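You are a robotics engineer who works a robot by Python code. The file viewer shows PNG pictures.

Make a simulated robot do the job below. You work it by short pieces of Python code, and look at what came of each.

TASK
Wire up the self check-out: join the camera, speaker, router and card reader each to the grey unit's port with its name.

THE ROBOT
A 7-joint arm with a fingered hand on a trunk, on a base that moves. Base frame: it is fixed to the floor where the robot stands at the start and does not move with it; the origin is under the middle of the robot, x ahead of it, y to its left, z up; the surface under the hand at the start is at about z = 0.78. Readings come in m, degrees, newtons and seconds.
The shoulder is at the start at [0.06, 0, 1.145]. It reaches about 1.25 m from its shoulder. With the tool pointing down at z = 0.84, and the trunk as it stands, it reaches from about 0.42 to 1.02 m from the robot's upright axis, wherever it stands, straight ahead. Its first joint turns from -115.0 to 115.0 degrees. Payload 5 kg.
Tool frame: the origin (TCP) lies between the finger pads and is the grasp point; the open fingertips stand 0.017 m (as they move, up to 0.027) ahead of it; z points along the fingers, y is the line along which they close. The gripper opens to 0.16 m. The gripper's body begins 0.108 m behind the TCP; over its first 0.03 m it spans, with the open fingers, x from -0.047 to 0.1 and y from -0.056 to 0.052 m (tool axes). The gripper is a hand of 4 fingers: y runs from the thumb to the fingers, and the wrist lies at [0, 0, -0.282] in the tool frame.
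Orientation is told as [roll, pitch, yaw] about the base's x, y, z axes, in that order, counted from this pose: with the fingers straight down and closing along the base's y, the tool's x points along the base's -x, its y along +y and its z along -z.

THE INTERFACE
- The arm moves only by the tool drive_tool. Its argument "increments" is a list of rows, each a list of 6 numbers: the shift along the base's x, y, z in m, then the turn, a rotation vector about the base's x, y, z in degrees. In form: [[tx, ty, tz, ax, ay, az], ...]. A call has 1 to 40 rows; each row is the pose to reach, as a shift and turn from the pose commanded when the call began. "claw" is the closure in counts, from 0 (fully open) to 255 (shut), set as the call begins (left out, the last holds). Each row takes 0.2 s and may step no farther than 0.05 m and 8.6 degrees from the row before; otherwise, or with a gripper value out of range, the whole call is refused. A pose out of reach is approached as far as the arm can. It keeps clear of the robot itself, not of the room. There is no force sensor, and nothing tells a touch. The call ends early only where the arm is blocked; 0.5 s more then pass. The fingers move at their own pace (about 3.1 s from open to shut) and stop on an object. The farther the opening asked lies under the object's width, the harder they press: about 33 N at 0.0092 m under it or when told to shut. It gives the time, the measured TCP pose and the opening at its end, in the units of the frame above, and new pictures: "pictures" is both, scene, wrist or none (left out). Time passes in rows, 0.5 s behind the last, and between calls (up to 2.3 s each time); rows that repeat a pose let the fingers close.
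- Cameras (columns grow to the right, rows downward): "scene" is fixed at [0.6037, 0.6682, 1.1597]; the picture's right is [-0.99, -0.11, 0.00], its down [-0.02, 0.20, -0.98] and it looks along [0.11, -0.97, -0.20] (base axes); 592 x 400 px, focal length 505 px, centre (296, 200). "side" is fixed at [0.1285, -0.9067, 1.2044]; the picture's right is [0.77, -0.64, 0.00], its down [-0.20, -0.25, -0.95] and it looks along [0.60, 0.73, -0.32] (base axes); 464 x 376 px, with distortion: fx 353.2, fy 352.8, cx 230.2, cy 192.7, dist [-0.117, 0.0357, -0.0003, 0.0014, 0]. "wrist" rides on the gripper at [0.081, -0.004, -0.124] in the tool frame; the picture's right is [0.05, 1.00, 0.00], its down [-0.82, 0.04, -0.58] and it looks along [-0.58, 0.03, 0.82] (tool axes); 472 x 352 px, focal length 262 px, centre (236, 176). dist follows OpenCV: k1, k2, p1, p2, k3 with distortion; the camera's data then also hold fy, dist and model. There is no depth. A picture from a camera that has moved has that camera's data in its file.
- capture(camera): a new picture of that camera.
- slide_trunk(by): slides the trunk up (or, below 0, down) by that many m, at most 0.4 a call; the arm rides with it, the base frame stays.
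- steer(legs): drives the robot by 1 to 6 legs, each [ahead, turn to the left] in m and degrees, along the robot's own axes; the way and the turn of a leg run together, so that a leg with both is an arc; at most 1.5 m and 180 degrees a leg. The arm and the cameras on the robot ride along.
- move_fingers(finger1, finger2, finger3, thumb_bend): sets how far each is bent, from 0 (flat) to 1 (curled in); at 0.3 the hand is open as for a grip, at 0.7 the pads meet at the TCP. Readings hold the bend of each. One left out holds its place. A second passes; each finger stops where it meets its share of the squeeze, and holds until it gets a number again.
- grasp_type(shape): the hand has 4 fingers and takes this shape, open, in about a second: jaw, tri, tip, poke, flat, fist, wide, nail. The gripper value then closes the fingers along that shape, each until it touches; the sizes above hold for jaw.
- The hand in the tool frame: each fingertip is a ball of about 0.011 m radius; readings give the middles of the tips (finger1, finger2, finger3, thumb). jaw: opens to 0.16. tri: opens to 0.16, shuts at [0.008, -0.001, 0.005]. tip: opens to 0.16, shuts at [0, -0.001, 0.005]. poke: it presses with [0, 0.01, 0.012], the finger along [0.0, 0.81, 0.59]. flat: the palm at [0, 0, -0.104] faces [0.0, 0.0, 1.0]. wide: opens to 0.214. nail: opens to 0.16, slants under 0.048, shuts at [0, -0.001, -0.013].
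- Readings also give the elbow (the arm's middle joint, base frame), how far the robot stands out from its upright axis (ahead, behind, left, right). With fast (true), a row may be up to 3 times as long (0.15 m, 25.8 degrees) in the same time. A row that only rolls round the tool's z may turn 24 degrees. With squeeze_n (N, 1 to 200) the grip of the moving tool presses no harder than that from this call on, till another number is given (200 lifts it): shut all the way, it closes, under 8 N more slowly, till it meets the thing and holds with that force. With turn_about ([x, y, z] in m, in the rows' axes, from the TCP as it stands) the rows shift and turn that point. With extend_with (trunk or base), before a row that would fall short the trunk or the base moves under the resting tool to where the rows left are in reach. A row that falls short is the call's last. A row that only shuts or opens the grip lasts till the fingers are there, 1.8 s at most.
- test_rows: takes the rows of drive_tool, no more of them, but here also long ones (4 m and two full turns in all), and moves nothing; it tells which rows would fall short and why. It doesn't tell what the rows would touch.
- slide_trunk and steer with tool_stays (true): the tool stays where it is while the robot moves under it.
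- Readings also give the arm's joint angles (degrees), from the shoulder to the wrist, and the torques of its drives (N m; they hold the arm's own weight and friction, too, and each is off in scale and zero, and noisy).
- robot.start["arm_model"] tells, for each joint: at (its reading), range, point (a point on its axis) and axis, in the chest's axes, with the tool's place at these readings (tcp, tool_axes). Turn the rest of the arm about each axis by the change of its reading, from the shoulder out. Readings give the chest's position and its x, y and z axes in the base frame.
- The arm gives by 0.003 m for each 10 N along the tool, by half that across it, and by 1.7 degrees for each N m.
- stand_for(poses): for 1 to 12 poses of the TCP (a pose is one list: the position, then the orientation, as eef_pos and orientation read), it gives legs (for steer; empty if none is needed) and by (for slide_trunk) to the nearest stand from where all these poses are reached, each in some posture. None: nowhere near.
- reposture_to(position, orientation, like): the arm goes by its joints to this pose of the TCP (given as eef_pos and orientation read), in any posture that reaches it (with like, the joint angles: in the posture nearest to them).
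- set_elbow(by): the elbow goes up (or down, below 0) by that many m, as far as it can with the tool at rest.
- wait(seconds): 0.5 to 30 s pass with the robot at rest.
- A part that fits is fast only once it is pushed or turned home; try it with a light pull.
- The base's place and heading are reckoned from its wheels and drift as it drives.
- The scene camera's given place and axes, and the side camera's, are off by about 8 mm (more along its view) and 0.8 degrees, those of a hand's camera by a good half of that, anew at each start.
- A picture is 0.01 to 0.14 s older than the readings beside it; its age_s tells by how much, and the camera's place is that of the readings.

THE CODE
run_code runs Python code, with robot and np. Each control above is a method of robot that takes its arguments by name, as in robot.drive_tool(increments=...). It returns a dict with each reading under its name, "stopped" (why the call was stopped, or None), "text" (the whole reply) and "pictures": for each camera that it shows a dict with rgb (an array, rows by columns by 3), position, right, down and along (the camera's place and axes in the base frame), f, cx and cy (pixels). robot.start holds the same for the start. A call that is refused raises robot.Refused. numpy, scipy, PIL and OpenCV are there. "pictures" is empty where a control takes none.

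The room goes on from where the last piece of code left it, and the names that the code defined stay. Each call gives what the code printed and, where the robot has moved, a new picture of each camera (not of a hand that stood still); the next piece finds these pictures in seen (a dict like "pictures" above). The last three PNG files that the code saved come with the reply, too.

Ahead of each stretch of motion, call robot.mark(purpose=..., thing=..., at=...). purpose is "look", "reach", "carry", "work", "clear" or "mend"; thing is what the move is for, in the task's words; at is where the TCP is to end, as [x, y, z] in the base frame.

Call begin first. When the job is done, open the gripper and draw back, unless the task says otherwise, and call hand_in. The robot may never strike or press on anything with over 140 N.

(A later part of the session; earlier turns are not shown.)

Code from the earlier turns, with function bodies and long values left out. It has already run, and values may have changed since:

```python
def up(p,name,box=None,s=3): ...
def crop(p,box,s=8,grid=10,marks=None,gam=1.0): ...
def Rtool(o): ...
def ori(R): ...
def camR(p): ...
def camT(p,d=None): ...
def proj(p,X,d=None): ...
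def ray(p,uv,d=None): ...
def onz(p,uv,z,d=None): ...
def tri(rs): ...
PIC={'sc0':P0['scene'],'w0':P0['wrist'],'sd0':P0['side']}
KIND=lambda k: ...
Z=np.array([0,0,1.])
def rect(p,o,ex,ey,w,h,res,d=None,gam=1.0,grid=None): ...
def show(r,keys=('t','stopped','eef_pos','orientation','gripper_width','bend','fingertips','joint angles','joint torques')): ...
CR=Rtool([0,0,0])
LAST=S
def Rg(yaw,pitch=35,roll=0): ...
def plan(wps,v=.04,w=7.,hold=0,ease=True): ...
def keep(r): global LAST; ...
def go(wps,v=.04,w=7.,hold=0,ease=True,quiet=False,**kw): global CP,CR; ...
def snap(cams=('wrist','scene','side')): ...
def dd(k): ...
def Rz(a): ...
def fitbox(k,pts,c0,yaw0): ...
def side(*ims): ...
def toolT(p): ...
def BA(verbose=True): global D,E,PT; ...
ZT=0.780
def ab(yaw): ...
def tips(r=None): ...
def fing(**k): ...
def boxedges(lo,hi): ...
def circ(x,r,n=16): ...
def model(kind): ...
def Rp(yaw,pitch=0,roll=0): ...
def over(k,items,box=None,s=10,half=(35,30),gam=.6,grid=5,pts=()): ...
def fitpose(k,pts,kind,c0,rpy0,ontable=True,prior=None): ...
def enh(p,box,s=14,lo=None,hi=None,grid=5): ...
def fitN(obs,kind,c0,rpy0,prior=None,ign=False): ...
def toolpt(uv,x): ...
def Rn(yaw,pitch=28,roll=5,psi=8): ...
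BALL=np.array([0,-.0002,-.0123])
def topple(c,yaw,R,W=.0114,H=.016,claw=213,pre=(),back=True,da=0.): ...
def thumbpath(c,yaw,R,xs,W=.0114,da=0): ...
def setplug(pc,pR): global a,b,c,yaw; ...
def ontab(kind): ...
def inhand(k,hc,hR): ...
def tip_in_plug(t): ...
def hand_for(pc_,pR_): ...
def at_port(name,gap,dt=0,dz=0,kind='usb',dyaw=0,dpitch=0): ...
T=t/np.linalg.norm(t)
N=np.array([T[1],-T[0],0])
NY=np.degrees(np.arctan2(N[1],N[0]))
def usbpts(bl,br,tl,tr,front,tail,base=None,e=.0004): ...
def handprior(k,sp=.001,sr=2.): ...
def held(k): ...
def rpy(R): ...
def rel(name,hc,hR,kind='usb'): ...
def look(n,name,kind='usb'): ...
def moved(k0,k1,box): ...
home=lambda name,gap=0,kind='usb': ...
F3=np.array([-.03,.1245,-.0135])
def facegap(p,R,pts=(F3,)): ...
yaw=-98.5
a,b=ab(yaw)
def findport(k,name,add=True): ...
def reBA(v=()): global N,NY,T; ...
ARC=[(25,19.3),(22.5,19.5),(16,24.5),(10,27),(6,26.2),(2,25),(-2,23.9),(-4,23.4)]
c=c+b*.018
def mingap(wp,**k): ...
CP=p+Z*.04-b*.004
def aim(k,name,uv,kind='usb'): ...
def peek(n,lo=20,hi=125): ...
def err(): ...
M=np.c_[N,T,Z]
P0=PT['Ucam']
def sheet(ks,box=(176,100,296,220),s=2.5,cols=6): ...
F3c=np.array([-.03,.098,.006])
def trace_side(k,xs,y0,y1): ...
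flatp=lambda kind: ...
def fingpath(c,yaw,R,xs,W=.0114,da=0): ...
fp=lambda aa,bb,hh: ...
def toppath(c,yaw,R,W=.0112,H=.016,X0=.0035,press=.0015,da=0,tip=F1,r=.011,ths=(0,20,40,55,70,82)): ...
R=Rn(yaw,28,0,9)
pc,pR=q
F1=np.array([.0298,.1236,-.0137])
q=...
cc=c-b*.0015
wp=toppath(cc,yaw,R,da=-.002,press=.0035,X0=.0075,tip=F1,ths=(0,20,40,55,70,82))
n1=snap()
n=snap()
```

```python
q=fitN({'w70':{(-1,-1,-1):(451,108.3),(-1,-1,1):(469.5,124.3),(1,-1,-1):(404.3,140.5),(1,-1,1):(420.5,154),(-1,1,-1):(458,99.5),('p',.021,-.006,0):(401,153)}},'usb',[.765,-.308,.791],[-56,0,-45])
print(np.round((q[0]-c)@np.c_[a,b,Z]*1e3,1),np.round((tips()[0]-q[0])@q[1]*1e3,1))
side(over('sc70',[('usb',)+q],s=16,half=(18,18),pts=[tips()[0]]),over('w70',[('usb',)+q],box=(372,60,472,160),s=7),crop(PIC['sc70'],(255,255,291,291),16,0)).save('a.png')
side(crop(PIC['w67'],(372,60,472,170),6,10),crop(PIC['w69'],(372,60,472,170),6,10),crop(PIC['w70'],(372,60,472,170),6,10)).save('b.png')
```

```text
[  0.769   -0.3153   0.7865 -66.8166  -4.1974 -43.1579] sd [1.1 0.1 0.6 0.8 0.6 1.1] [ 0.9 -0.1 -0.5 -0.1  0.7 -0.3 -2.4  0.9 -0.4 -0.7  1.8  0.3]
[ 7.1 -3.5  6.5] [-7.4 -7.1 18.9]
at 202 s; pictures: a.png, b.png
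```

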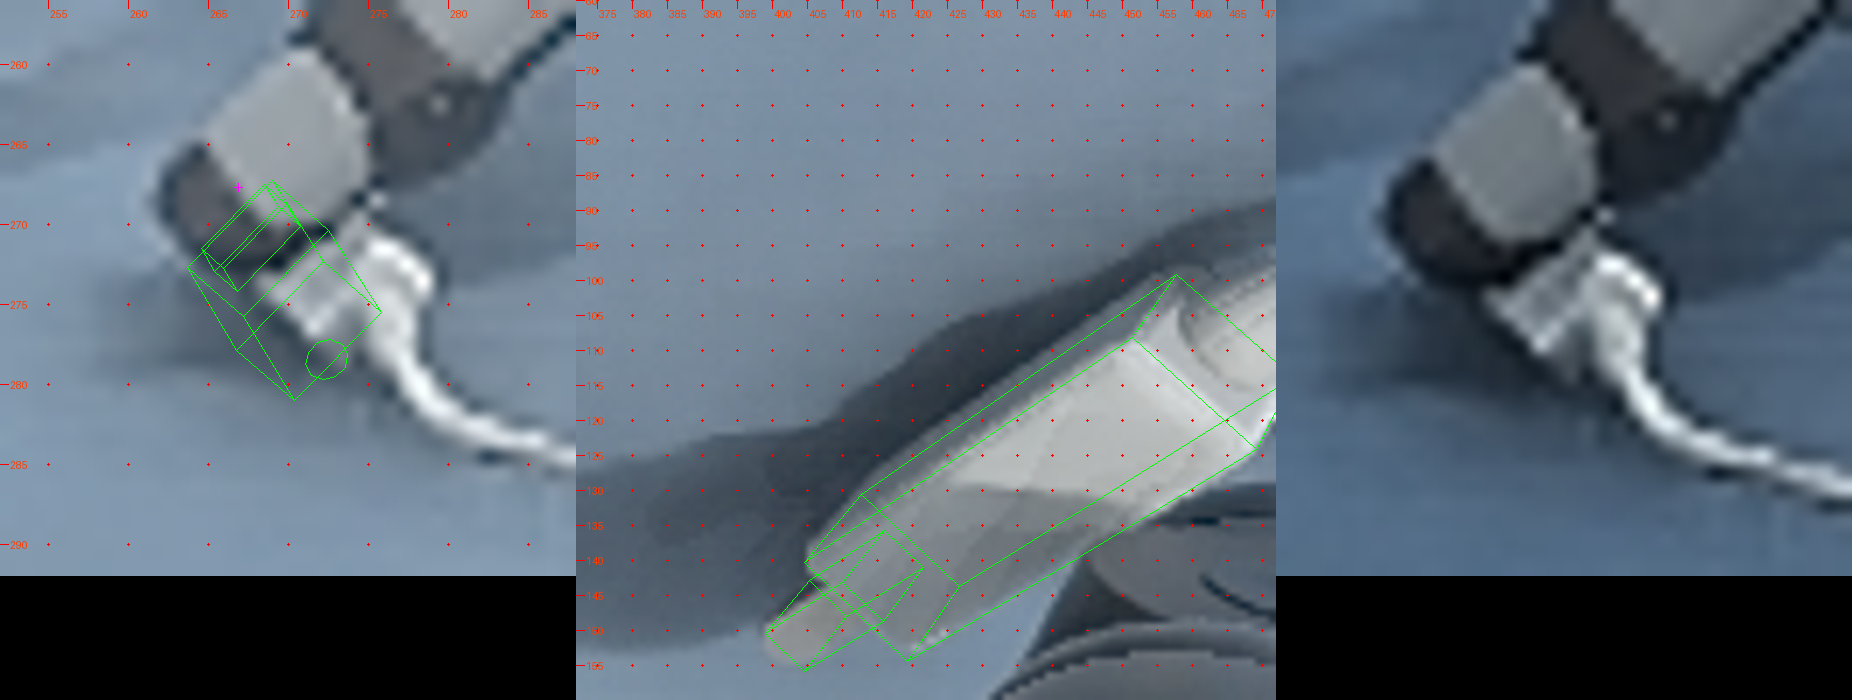

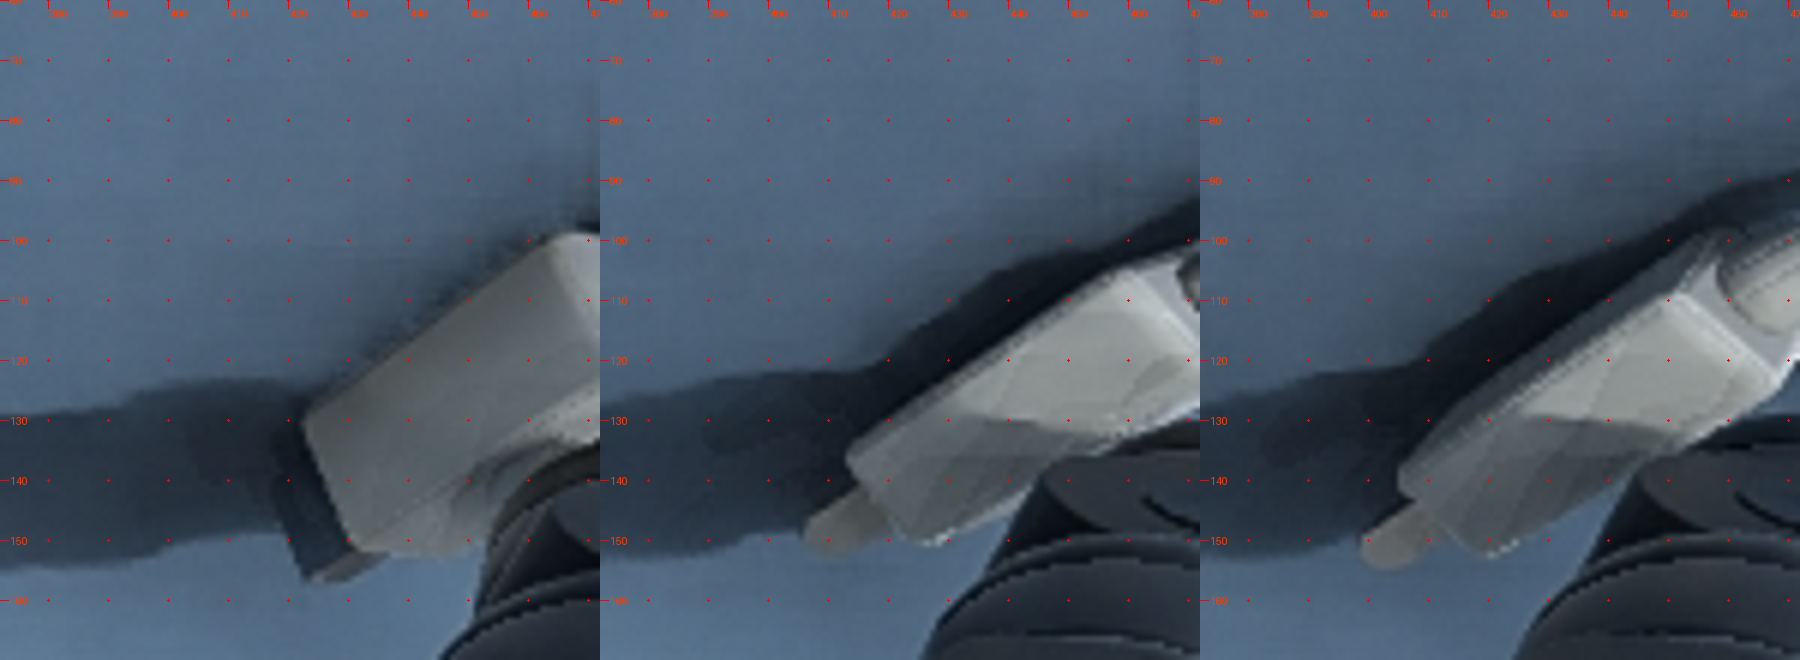

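```python
pc=np.array([.7655,-.3085,.7895]);pR=Rp(-64,0,-43);setplug(pc,pR)
R=Rn(yaw,28,4,6)
ph=c-a*.0095+Z*.042-R@BALL
print(facegap(ph,R,(F3,F3c)))
robot.mark(purpose='mend',thing='white camera cable plug',at=(ph-Z*.024).tolist())
r=go([(CP+Z*.012,CR)],v=.005,ease=False,quiet=True)
r=go([(CP+Z*.008+b*.01,CR),(ph+Z*.006-b*.03,R),(ph,R)],v=[.01,.03,.015],claw=206)
n=snap()
side(over('w%d'%n,[('usb',pc,pR)],s=10,half=(40,35)),crop(PIC['sc%d'%n],(250,255,300,295),16,5,gam=.6)).save('a.png')
```

```text
[0.021, 0.031]
{'t': 204.6, 'stopped': None, 'eef_pos': [0.7665, -0.3029, 0.8111], 'orientation': [4.3, -27.6, -60.2], 'gripper_width': 0.0288, 'bend': [0.02, 0.67, 0.02, 0.53], 'fingertips': [[0.0301, 0.123, -0.0131], [0.0007, 0.0257, -0.0103], [-0.03, 0.1228, -0.0135], [0.0006, -0.0283, -0.013]], 'joint angles': [4.1, 49.7, -18.3, 103.8, -27.8, 6.0, -17.1], 'joint torques': [0.52, -42.95, -10.45, -11.14, -0.18, -0.81, -0.5]}
rows 8 err mm [ 1.3  1.5 -0.1] deg [ 0.18  0.34 -0.18]
snap 71
at 205 s; pictures: scene, wrist, side, a.png
```

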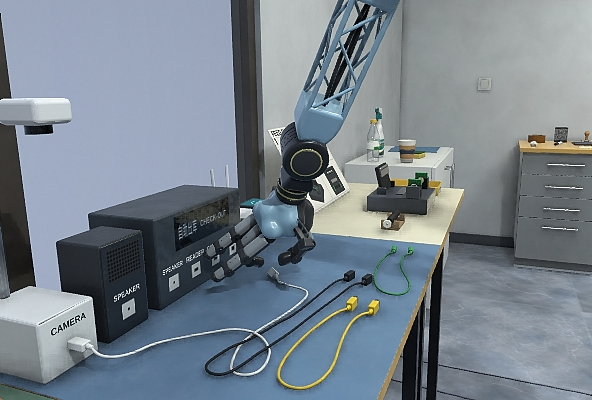

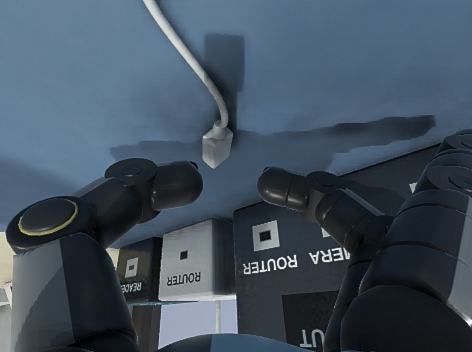

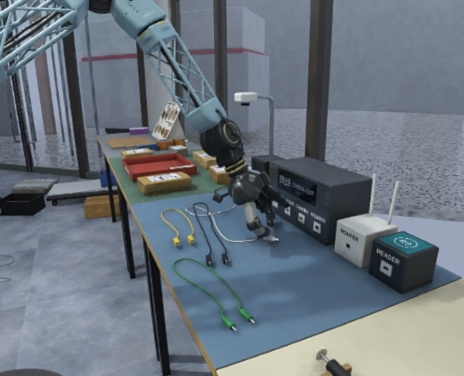

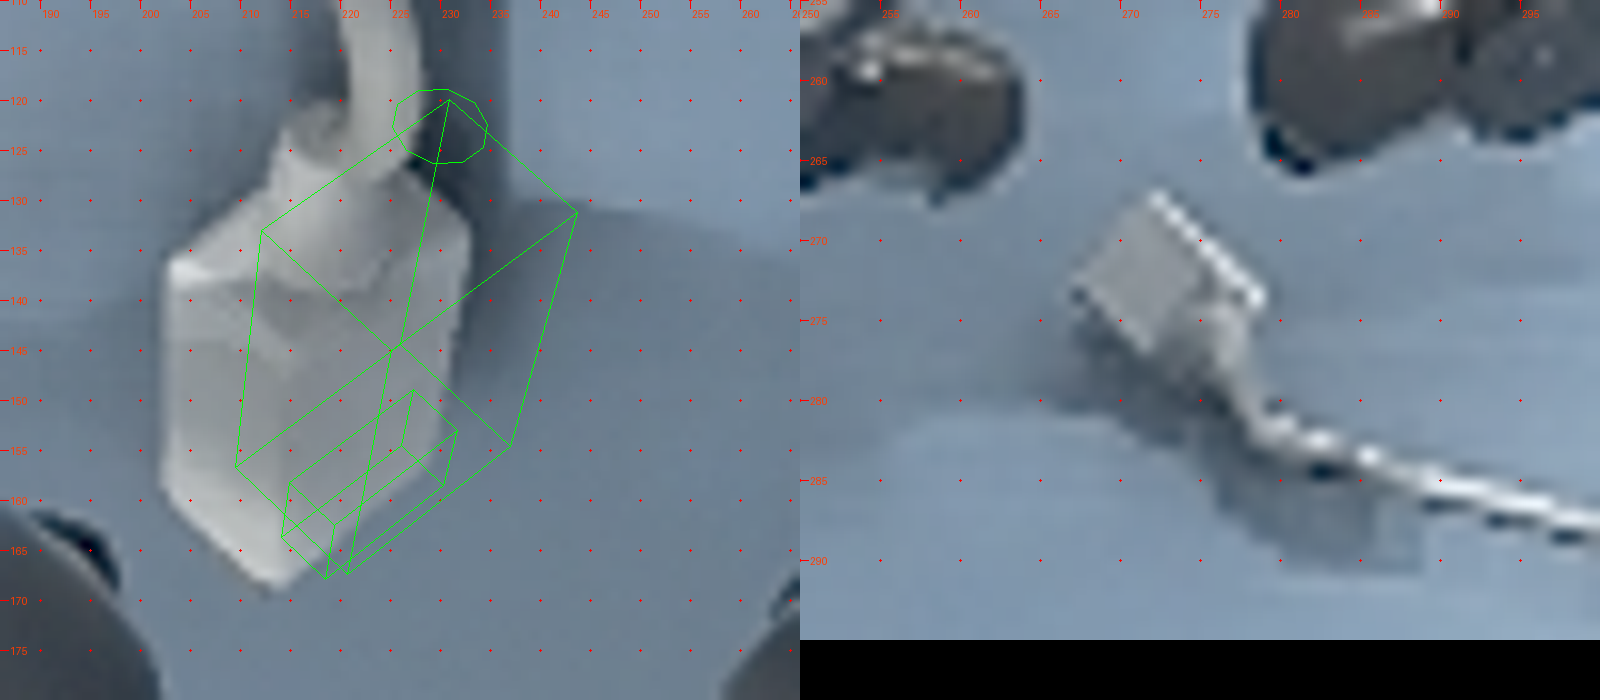

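```python
q=fitN({'w71':{(-1,-1,-1):(202,136),(-1,1,1):(234,133),(1,-1,1):(213.3,170),(1,-1,-1):(201.3,159),(1,1,1):(229.3,157.3),('p',-.0225,0,0):(218.3,123.5)}},'usb',pc,[-60,0,-43],prior=ontab('usb'))
pc,pR=q;setplug(pc,pR);print(np.round((pc-P0)@M*1e3,1),yaw-NY)
R=Rn(yaw,28,3,3)
ph=c-a*.0095+b*.0007+Z*.0178-R@np.array([0,-.001,-.0128])
print(facegap(ph,R,(F3,F3c)),(ph+R@F1)[2]-ZT)
r=go([(ph+Z*.01,R),(ph,R)],v=[.008,.005],quiet=True)
r=go([(ph,R)],hold=4,ease=False,claw=240,squeeze_n=8)
n=snap()
side(over('w71',[('usb',pc,pR)],s=8,half=(30,35)),crop(PIC['w%d'%n],(195,135,270,210),10,5,gam=.6)).save('a.png')
```

```text
[  0.7614  -0.313    0.7901 -62.2486  -1.9536 -43.3143] sd [0.3 0.4 0.3 0.5 0.6 1.1] [-0.2 -1.6 -1.  -0.5 -0.8 -0.1  0.9  1.2  0.2 -0.6  0.9  1.4  0.1]
[-118.6  -29.6  -29. ] -46.16855638522228
[0.02, 0.031] 0.011143544521256987
{'t': 208.5, 'stopped': None, 'eef_pos': [0.7627, -0.3078, 0.789], 'orientation': [4.3, -27.7, -61.1], 'gripper_width': 0.0112, 'bend': [0.08, 0.72, 0.24, 0.57], 'fingertips': [[0.0306, 0.1162, -0.0075], [-0.0004, 0.0149, -0.0104], [-0.0299, 0.0979, 0.0026], [0.0006, -0.0198, -0.0139]], 'joint angles': [3.2, 52.3, -19.7, 103.5, -27.1, 4.2, -15.8], 'joint torques': [2.64, -40.82, -11.55, -7.8, -0.42, -0.05, -0.75]}
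rows 5 err mm [0.6 0.8 2.4] deg [ 0.61 -0.57  0.16]
snap 72
at 208 s; pictures: scene, wrist, side, a.png
```

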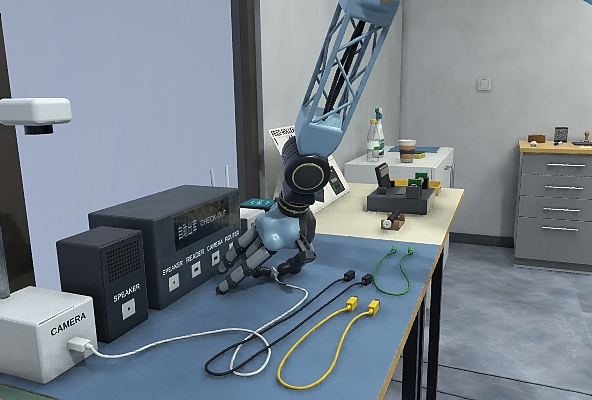

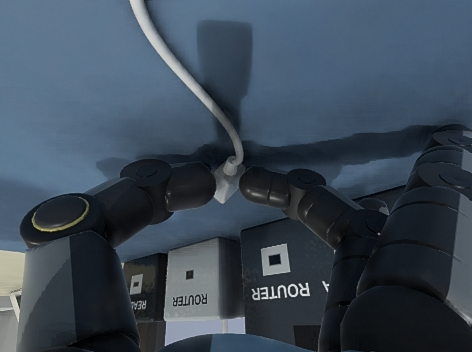

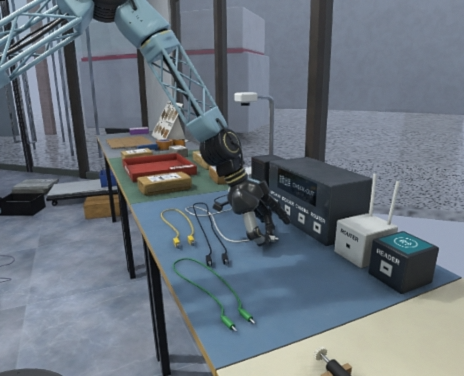

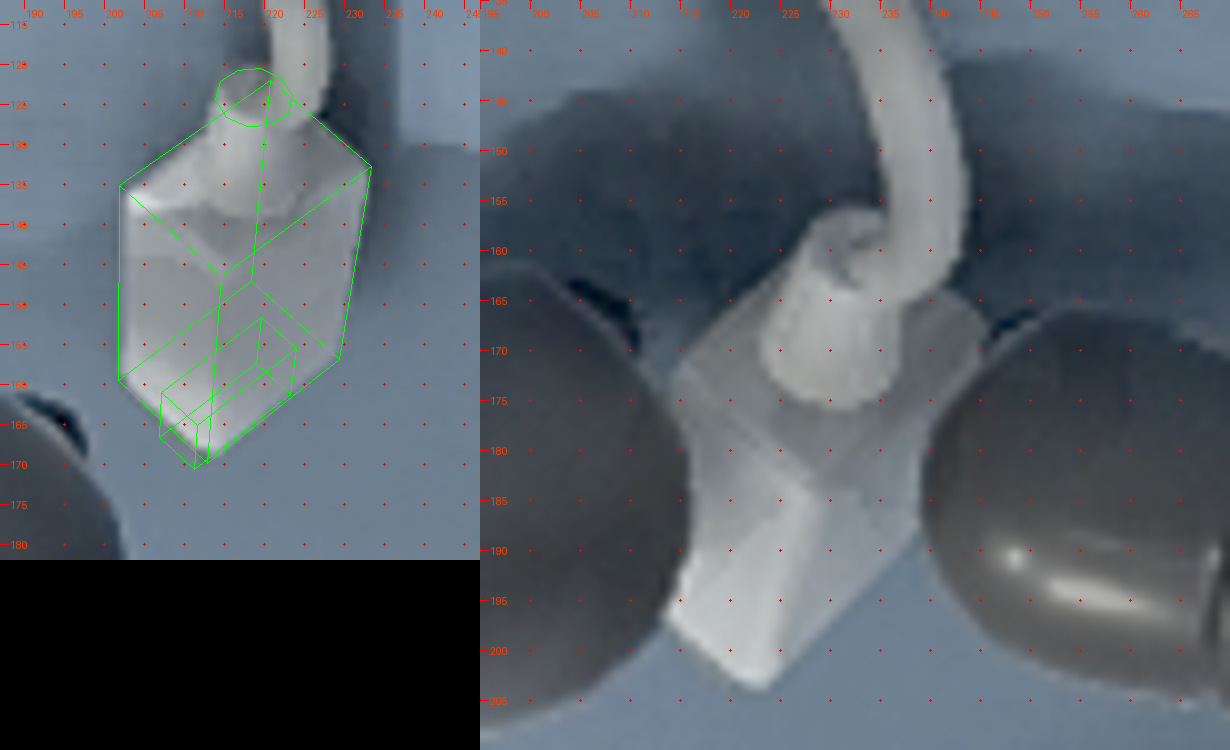

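```python
robot.mark(purpose='carry',thing='white camera cable plug',at=(PT['Ucam']-N*.02).tolist())
r=go([(ph+Z*.001,R)],hold=2,ease=False,claw=255,squeeze_n=16,quiet=True)
r=go([(ph+Z*.018,R)],v=.005,hold=1)
n=snap()
side(crop(PIC['w%d'%n],(195,135,270,210),10,5,gam=.6),crop(PIC['sd%d'%n],(245,215,295,255),16,5,gam=.6)).save('a.png')
```

```text
{'t': 210.6, 'stopped': None, 'eef_pos': [0.7637, -0.3077, 0.8051], 'orientation': [3.3, -27.9, -60.7], 'gripper_width': 0.0103, 'bend': [0.19, 0.73, 0.27, 0.57], 'fingertips': [[0.0296, 0.1013, 0.0032], [0.0, 0.0141, -0.0116], [-0.0305, 0.0941, 0.0052], [0.0001, -0.0219, -0.0135]], 'joint angles': [3.1, 50.7, -19.5, 103.6, -27.4, 6.3, -16.4], 'joint torques': [1.02, -43.52, -11.62, -11.29, -0.15, -0.91, -0.36]}
rows 6 err mm [1.6 0.9 0.5] deg [0.01 0.1  0.1 ]
snap 73
at 211 s; pictures: scene, wrist, side, a.png
```

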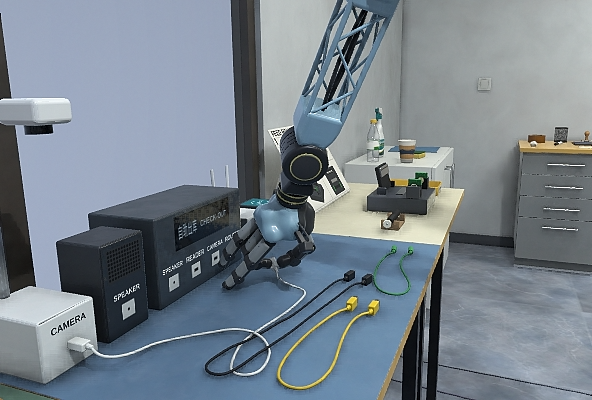

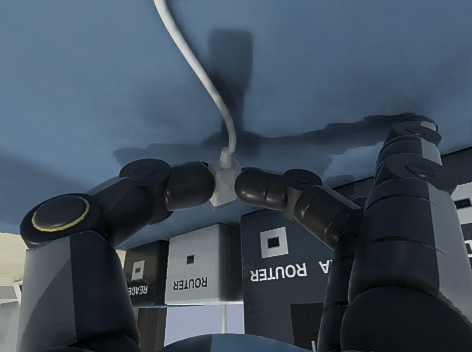

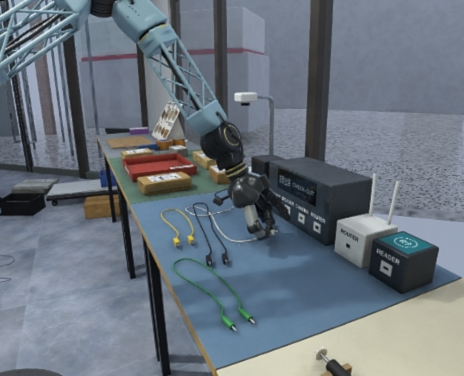

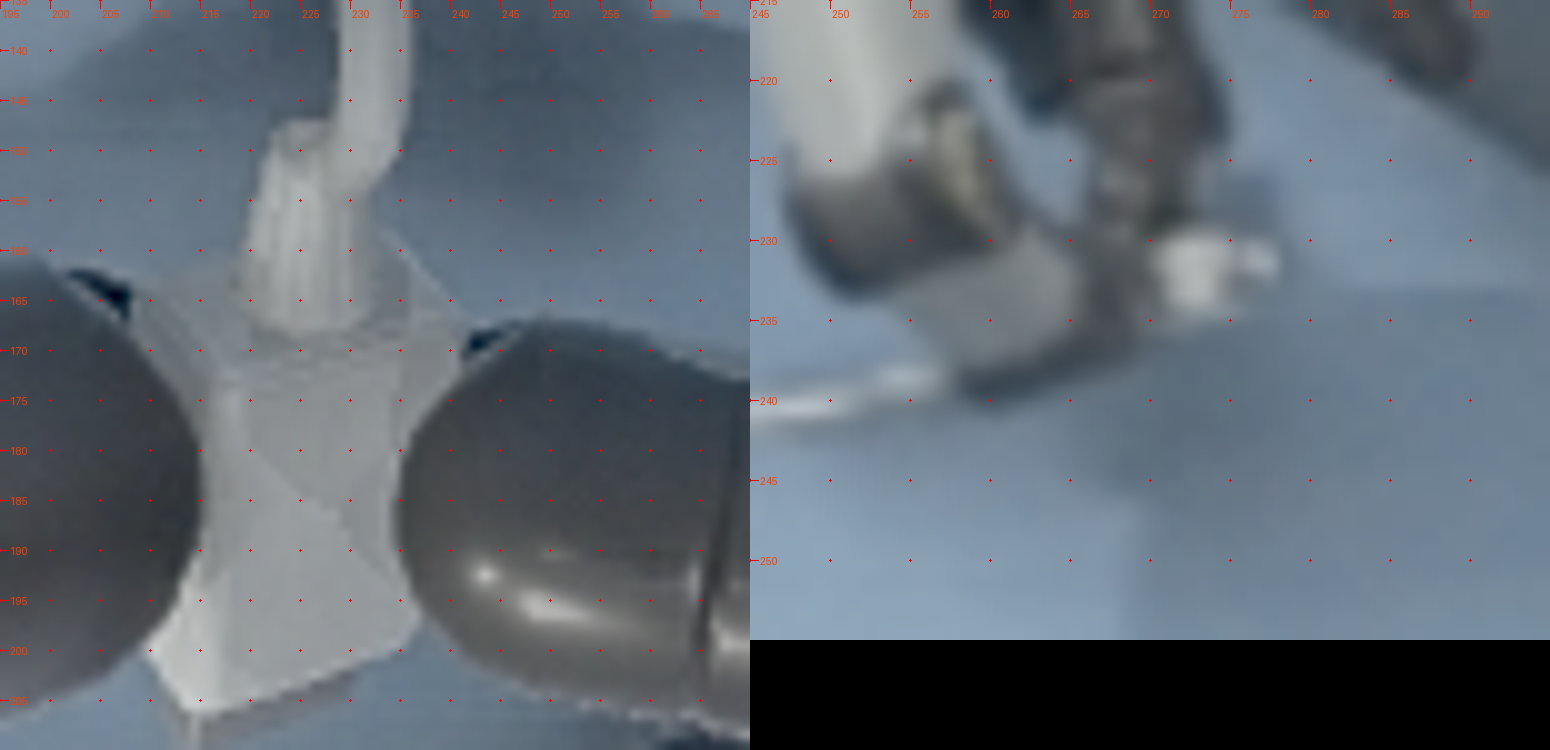

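```python
crop(PIC['w73'],(200,140,250,220),12,5,gam=.7).save('b.png')
hc,hR=fitN({'w73':{(-1,-1,-1):(207.5,163.7),(-1,-1,1):(216.8,173.5),(-1,1,1):(242,168),(1,-1,1):(214.3,207),(1,-1,-1):(208.7,200),(1,1,1):(238.5,198.3),('p',-.0225,0,0):(225.7,149)},'sd73':{('p',.021,0,0):(277.3,231.3)}},'usb',[.763,-.312,.808],[-60,-10,-22])
HC,HR=inhand('w73',hc,hR);print(HC,rpy(Rp(0,0,0)@(Rtool([0,0,0])@HR)))
side(over('w73',[('usb',hc,hR)],s=10,half=(30,38)),over('sd73',[('usb',hc,hR)],s=16,half=(20,18)),over('sc73',[('usb',hc,hR)],s=16,half=(16,18))).save('a.png')
pp,Rr=at_port('Ucam',0);print(pp,ori(Rr),facegap(pp,Rr,(F3,F3c,[0,-.0219,-.0135],[0,.0141,-.0116],[-.05,0,-.108],[-.05,.05,-.108])))
```

```text
[  0.7616  -0.3133   0.8092 -61.3743 -24.5357 -27.8769] sd [0.5 0.9 0.5 0.5 0.8 1. ] [ 0.4 -1.9  0.3 -0.1 -0.7 -4.3  3.3  3.1 -2.1 -5.2 -0.6  3.9 -0.8  4.1  1.2 -1.3]
[-0.0046 -0.0039 -0.0033] [ -0.7408   3.3101 -31.5349]
[ 0.8678 -0.3076  0.8181] [ 31.5443  -3.2086 -17.1806] [-0.01, -0.011, 0.018, 0.019, -0.026, -0.025]
at 211 s; pictures: b.png, a.png
```

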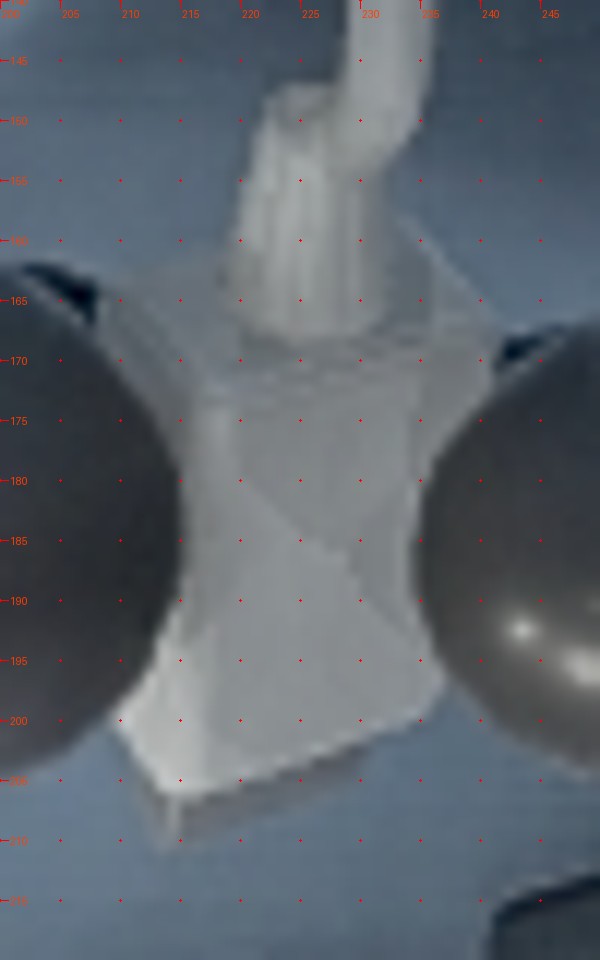

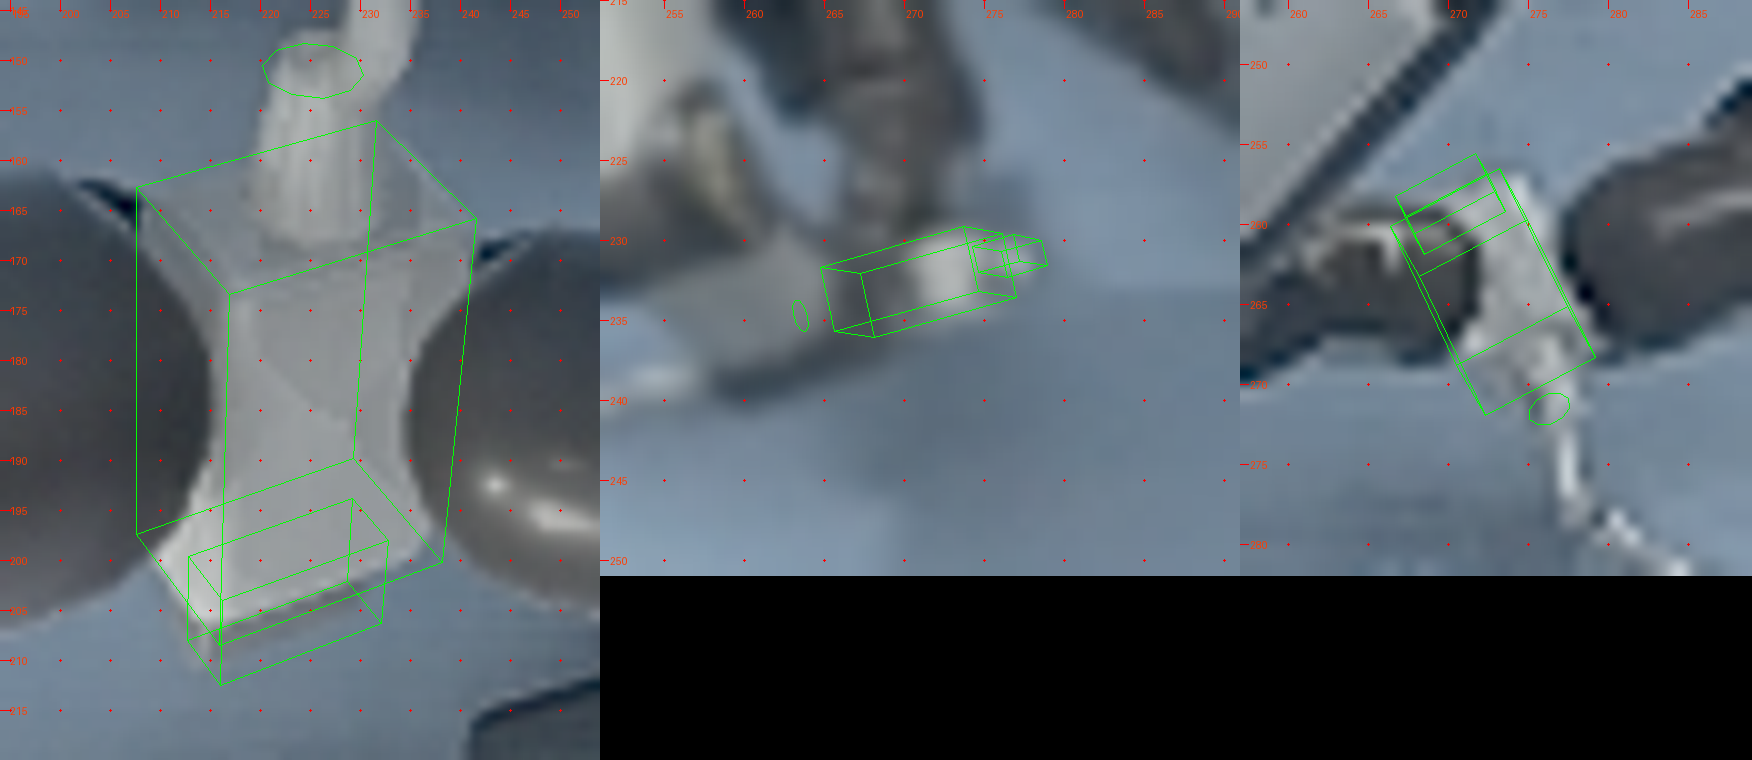

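```python
y2=NY+8;a2,b2=ab(y2)
tail=hc-hR[:,0]*.02
c2=np.r_[tail[:2],ZT]+a2*.02-T*.005
R=Rn(y2,26,10,0)
pl=c2-a2*.006+Z*.0225-R@BALL
robot.mark(purpose='mend',thing='white camera cable plug',at=pl.tolist())
r=go([(pl+Z*.010,R),(pl,R)],v=.005,w=6,quiet=True)
n1=snap(('wrist',))
r=go([(pl,R)],hold=3,ease=False,claw=218)
n=snap()
side(crop(PIC['w%d'%n1],(185,115,275,215),7,5,gam=.6),crop(PIC['w%d'%n],(185,115,275,215),7,5,gam=.6)).save('a.png')
```

```text
snap 74
{'t': 217.1, 'stopped': None, 'eef_pos': [0.7714, -0.3034, 0.7909], 'orientation': [10.9, -25.6, -13.1], 'gripper_width': 0.0223, 'bend': [0.08, 0.7, 0.0, 0.55], 'fingertips': [[0.0302, 0.1163, -0.0067], [0.0002, 0.0225, -0.0113], [-0.0306, 0.1246, -0.0152], [0.0001, -0.0246, -0.0134]], 'joint angles': [56.9, 58.6, 37.8, 101.1, -54.5, 12.8, -67.5], 'joint torques': [1.29, -44.44, 6.31, -9.17, 0.05, -1.45, -0.37]}
rows 4 err mm [ 0.4 -0.6 -0.7] deg [-0.18  0.02 -0.27]
snap 75
at 217 s; pictures: scene, wrist, side, a.png
```

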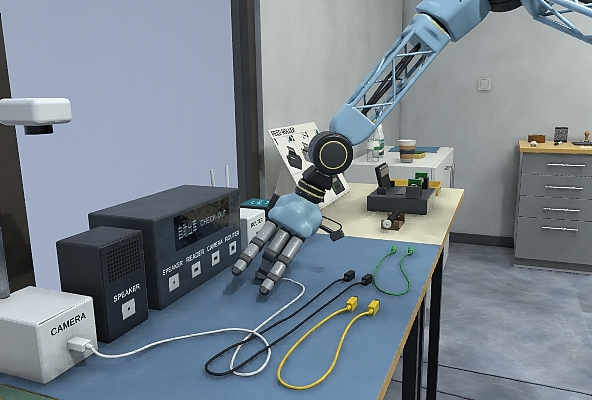

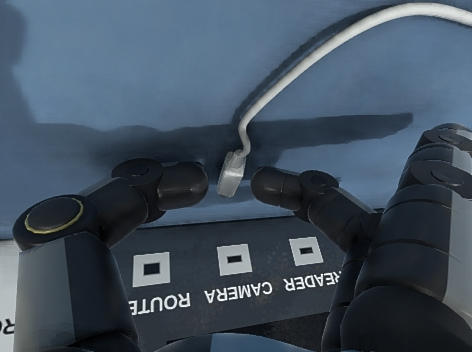

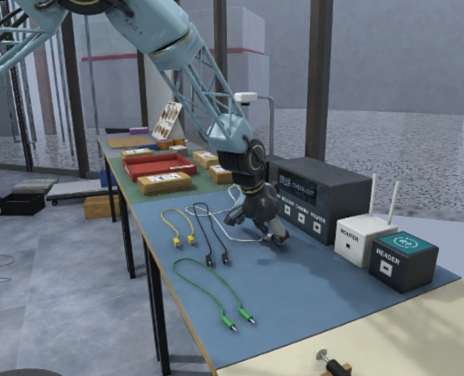

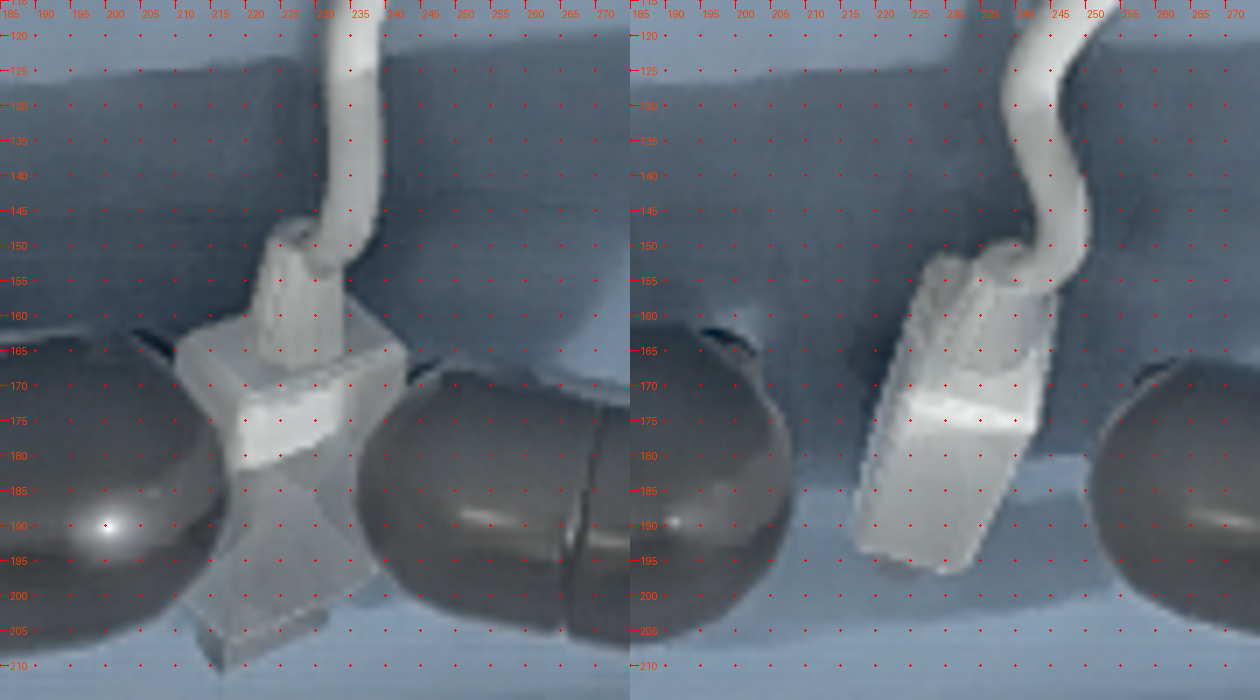

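```python
q=fitN({'w75':{(-1,-1,1):(227.5,151),(-1,1,1):(224,171.5),(-1,1,-1):(243.5,174.5),(1,1,1):(216.7,193.5),(1,1,-1):(233.7,197),('p',-.0225,0,0):(239,153)}},'usb',[.775,-.305,.788],[-20,0,90],prior=flatp('usb'))
pc,pR=q;setplug(pc,pR);print(np.round((pc-P0)@M*1e3,1),yaw-NY)
R=Rn(yaw,28,11,4)
wp=thumbpath(c,yaw,R,[(27,40),(26,30),(25.5,18.3),(22.7,18.6),(19,21.6),(16,24)],da=-.001)
robot.mark(purpose='mend',thing='white camera cable plug',at=thumbpath(c,yaw,R,ARC)[-1][0].tolist())
r=go([(CP+Z*.022,CR)],v=.012,ease=False,quiet=True)
r=go([wp[0]],v=.008,claw=92,hold=2,quiet=True)
r=go(wp[1:],v=[.008,.006,.003,.003,.003])
n=snap()
side(over('w75',[('usb',pc,pR)],s=8,half=(30,35)),crop(PIC['w%d'%n],(110,110,200,200),8,5,gam=.6),crop(PIC['sc%d'%n],(250,255,300,295),12,5,gam=.6)).save('a.png')
```

```text
[  0.7755  -0.3037   0.7886 -20.035   -0.6952  97.2505] sd [0.5 0.2 0.3 0.6 0.5 0.8] [-4.4 -2.2  3.1  2.3  2.4  0.4 -0.1  1.9 -0.6 -2.1 -0.5  0.1 -0.6  0.6 -6.3]
[-107.7  -16.8  -30.5] -3.9550074032391507
{'t': 222.2, 'stopped': None, 'eef_pos': [0.7875, -0.2542, 0.8209], 'orientation': [12.2, -27.3, -21.7], 'gripper_width': 0.1, 'bend': [0.01, 0.45, 0.01, 0.45], 'fingertips': [[0.0298, 0.1249, -0.0153], [-0.0005, 0.0609, 0.0064], [-0.0306, 0.1246, -0.0152], [-0.0001, -0.064, 0.0049]], 'joint angles': [42.1, 49.8, 23.5, 105.9, -49.7, 2.0, -52.3], 'joint torques': [0.29, -42.82, 1.63, -10.55, 0.08, -1.45, -0.53]}
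rows 9 err mm [ 1.2 -1.4  1.1] deg [-0.13  0.2   0.03]
snap 76
at 222 s; pictures: scene, wrist, side, a.png
```

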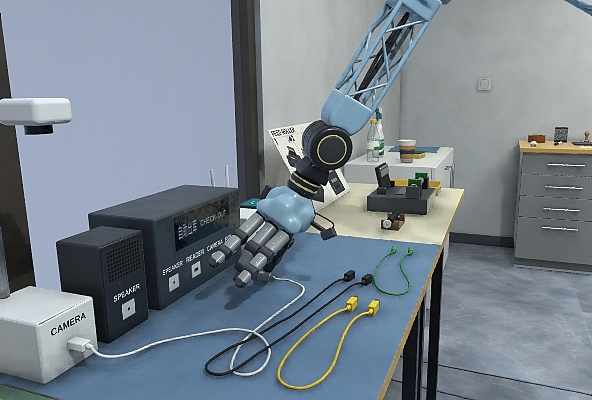

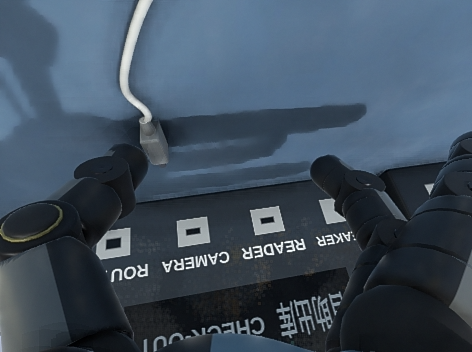

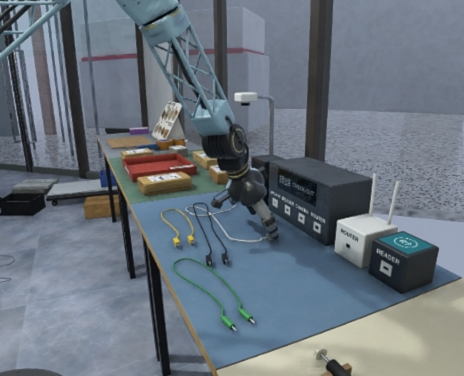

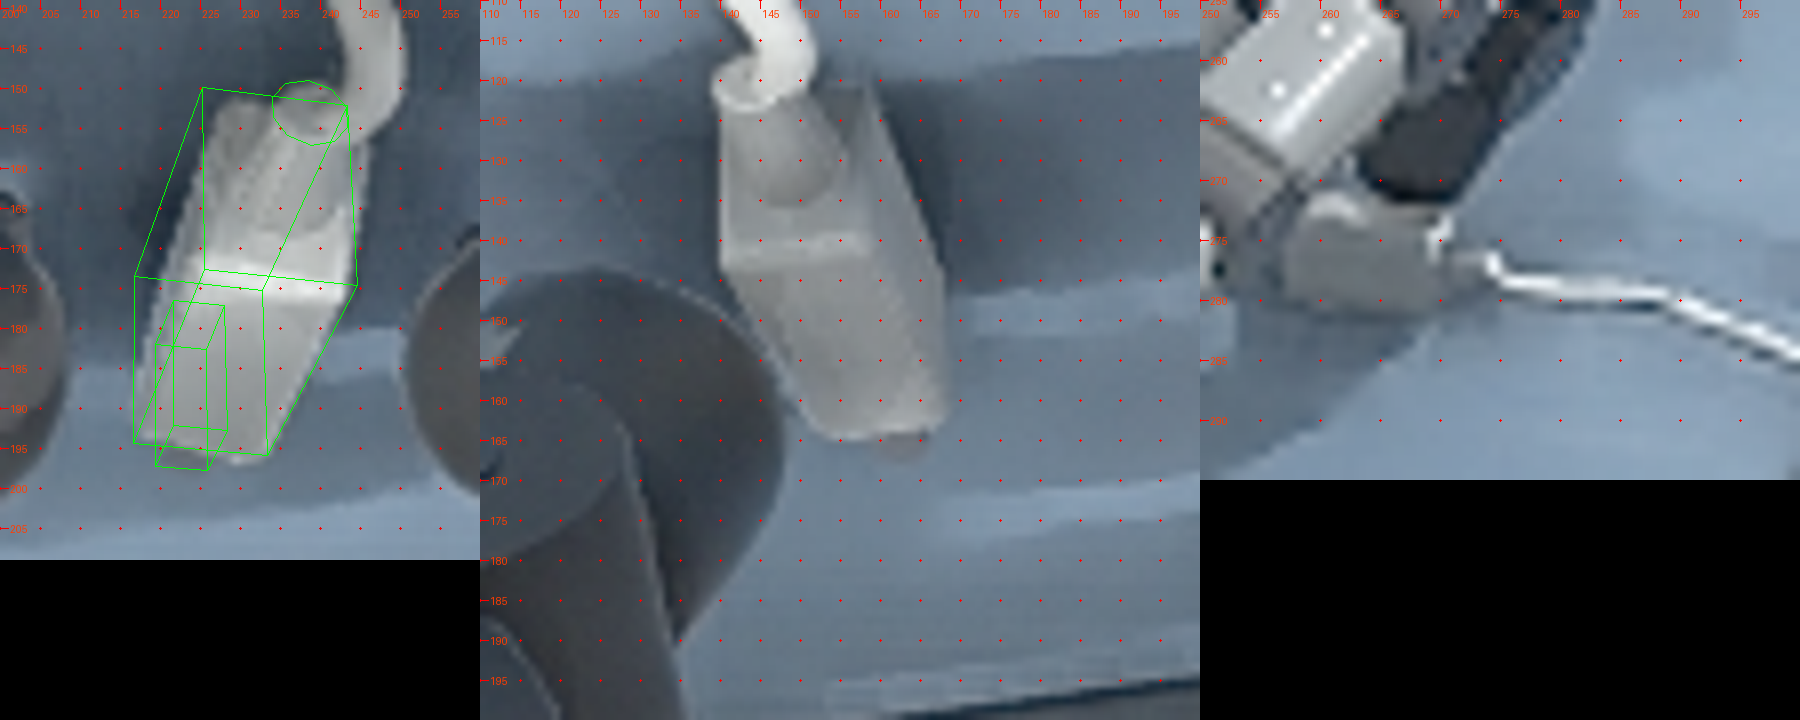

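```python
q=fitN({'w76':{(-1,-1,-1):(158.3,120.5),(-1,1,1):(139.7,142),(-1,1,-1):(159.5,140.3),(1,1,1):(152,165.7),(1,1,-1):(168.3,163.3),(1,-1,-1):(168.5,144),('p',-.0225,0,0):(143.5,120.5)}},'usb',[.778,-.298,.788],[0,0,90],prior=ontab('usb'))
pc,pR=q;setplug(pc,pR);print(np.round((pc-P0)@M*1e3,1),yaw-NY)
print(np.round((tips()[3]-c)@np.c_[a,b,Z]*1e3,1))
side(over('w76',[('usb',pc,pR)],s=10,half=(35,35)),over('sc76',[('usb',pc,pR)],s=16,half=(25,20))).save('a.png')
side(*[crop(PIC[k],(90,0,290,230),2,0,gam=.7) for k in('w4','w15','w18','w19')]).save('b.png')
side(*[crop(PIC[k],(0,0,472,230),2,0,gam=.7) for k in('w35','w36')]).save('c.png')
```

```text
[  0.7783  -0.2977   0.7883 -13.5603  -1.0528  90.9717] sd [0.4 0.3 0.3 0.5 0.6 0.9] [-0.  -2.1 -0.6  0.9 -2.  -0.3  0.4 -0.4  0.8  0.3 -0.8  0.8  2.1  0.8 -0. ]
[-106.7  -10.2  -30.8] 2.519684807439811
[ -1.6 -17.6  24.7]
at 222 s; pictures: a.png, b.png, c.png
```

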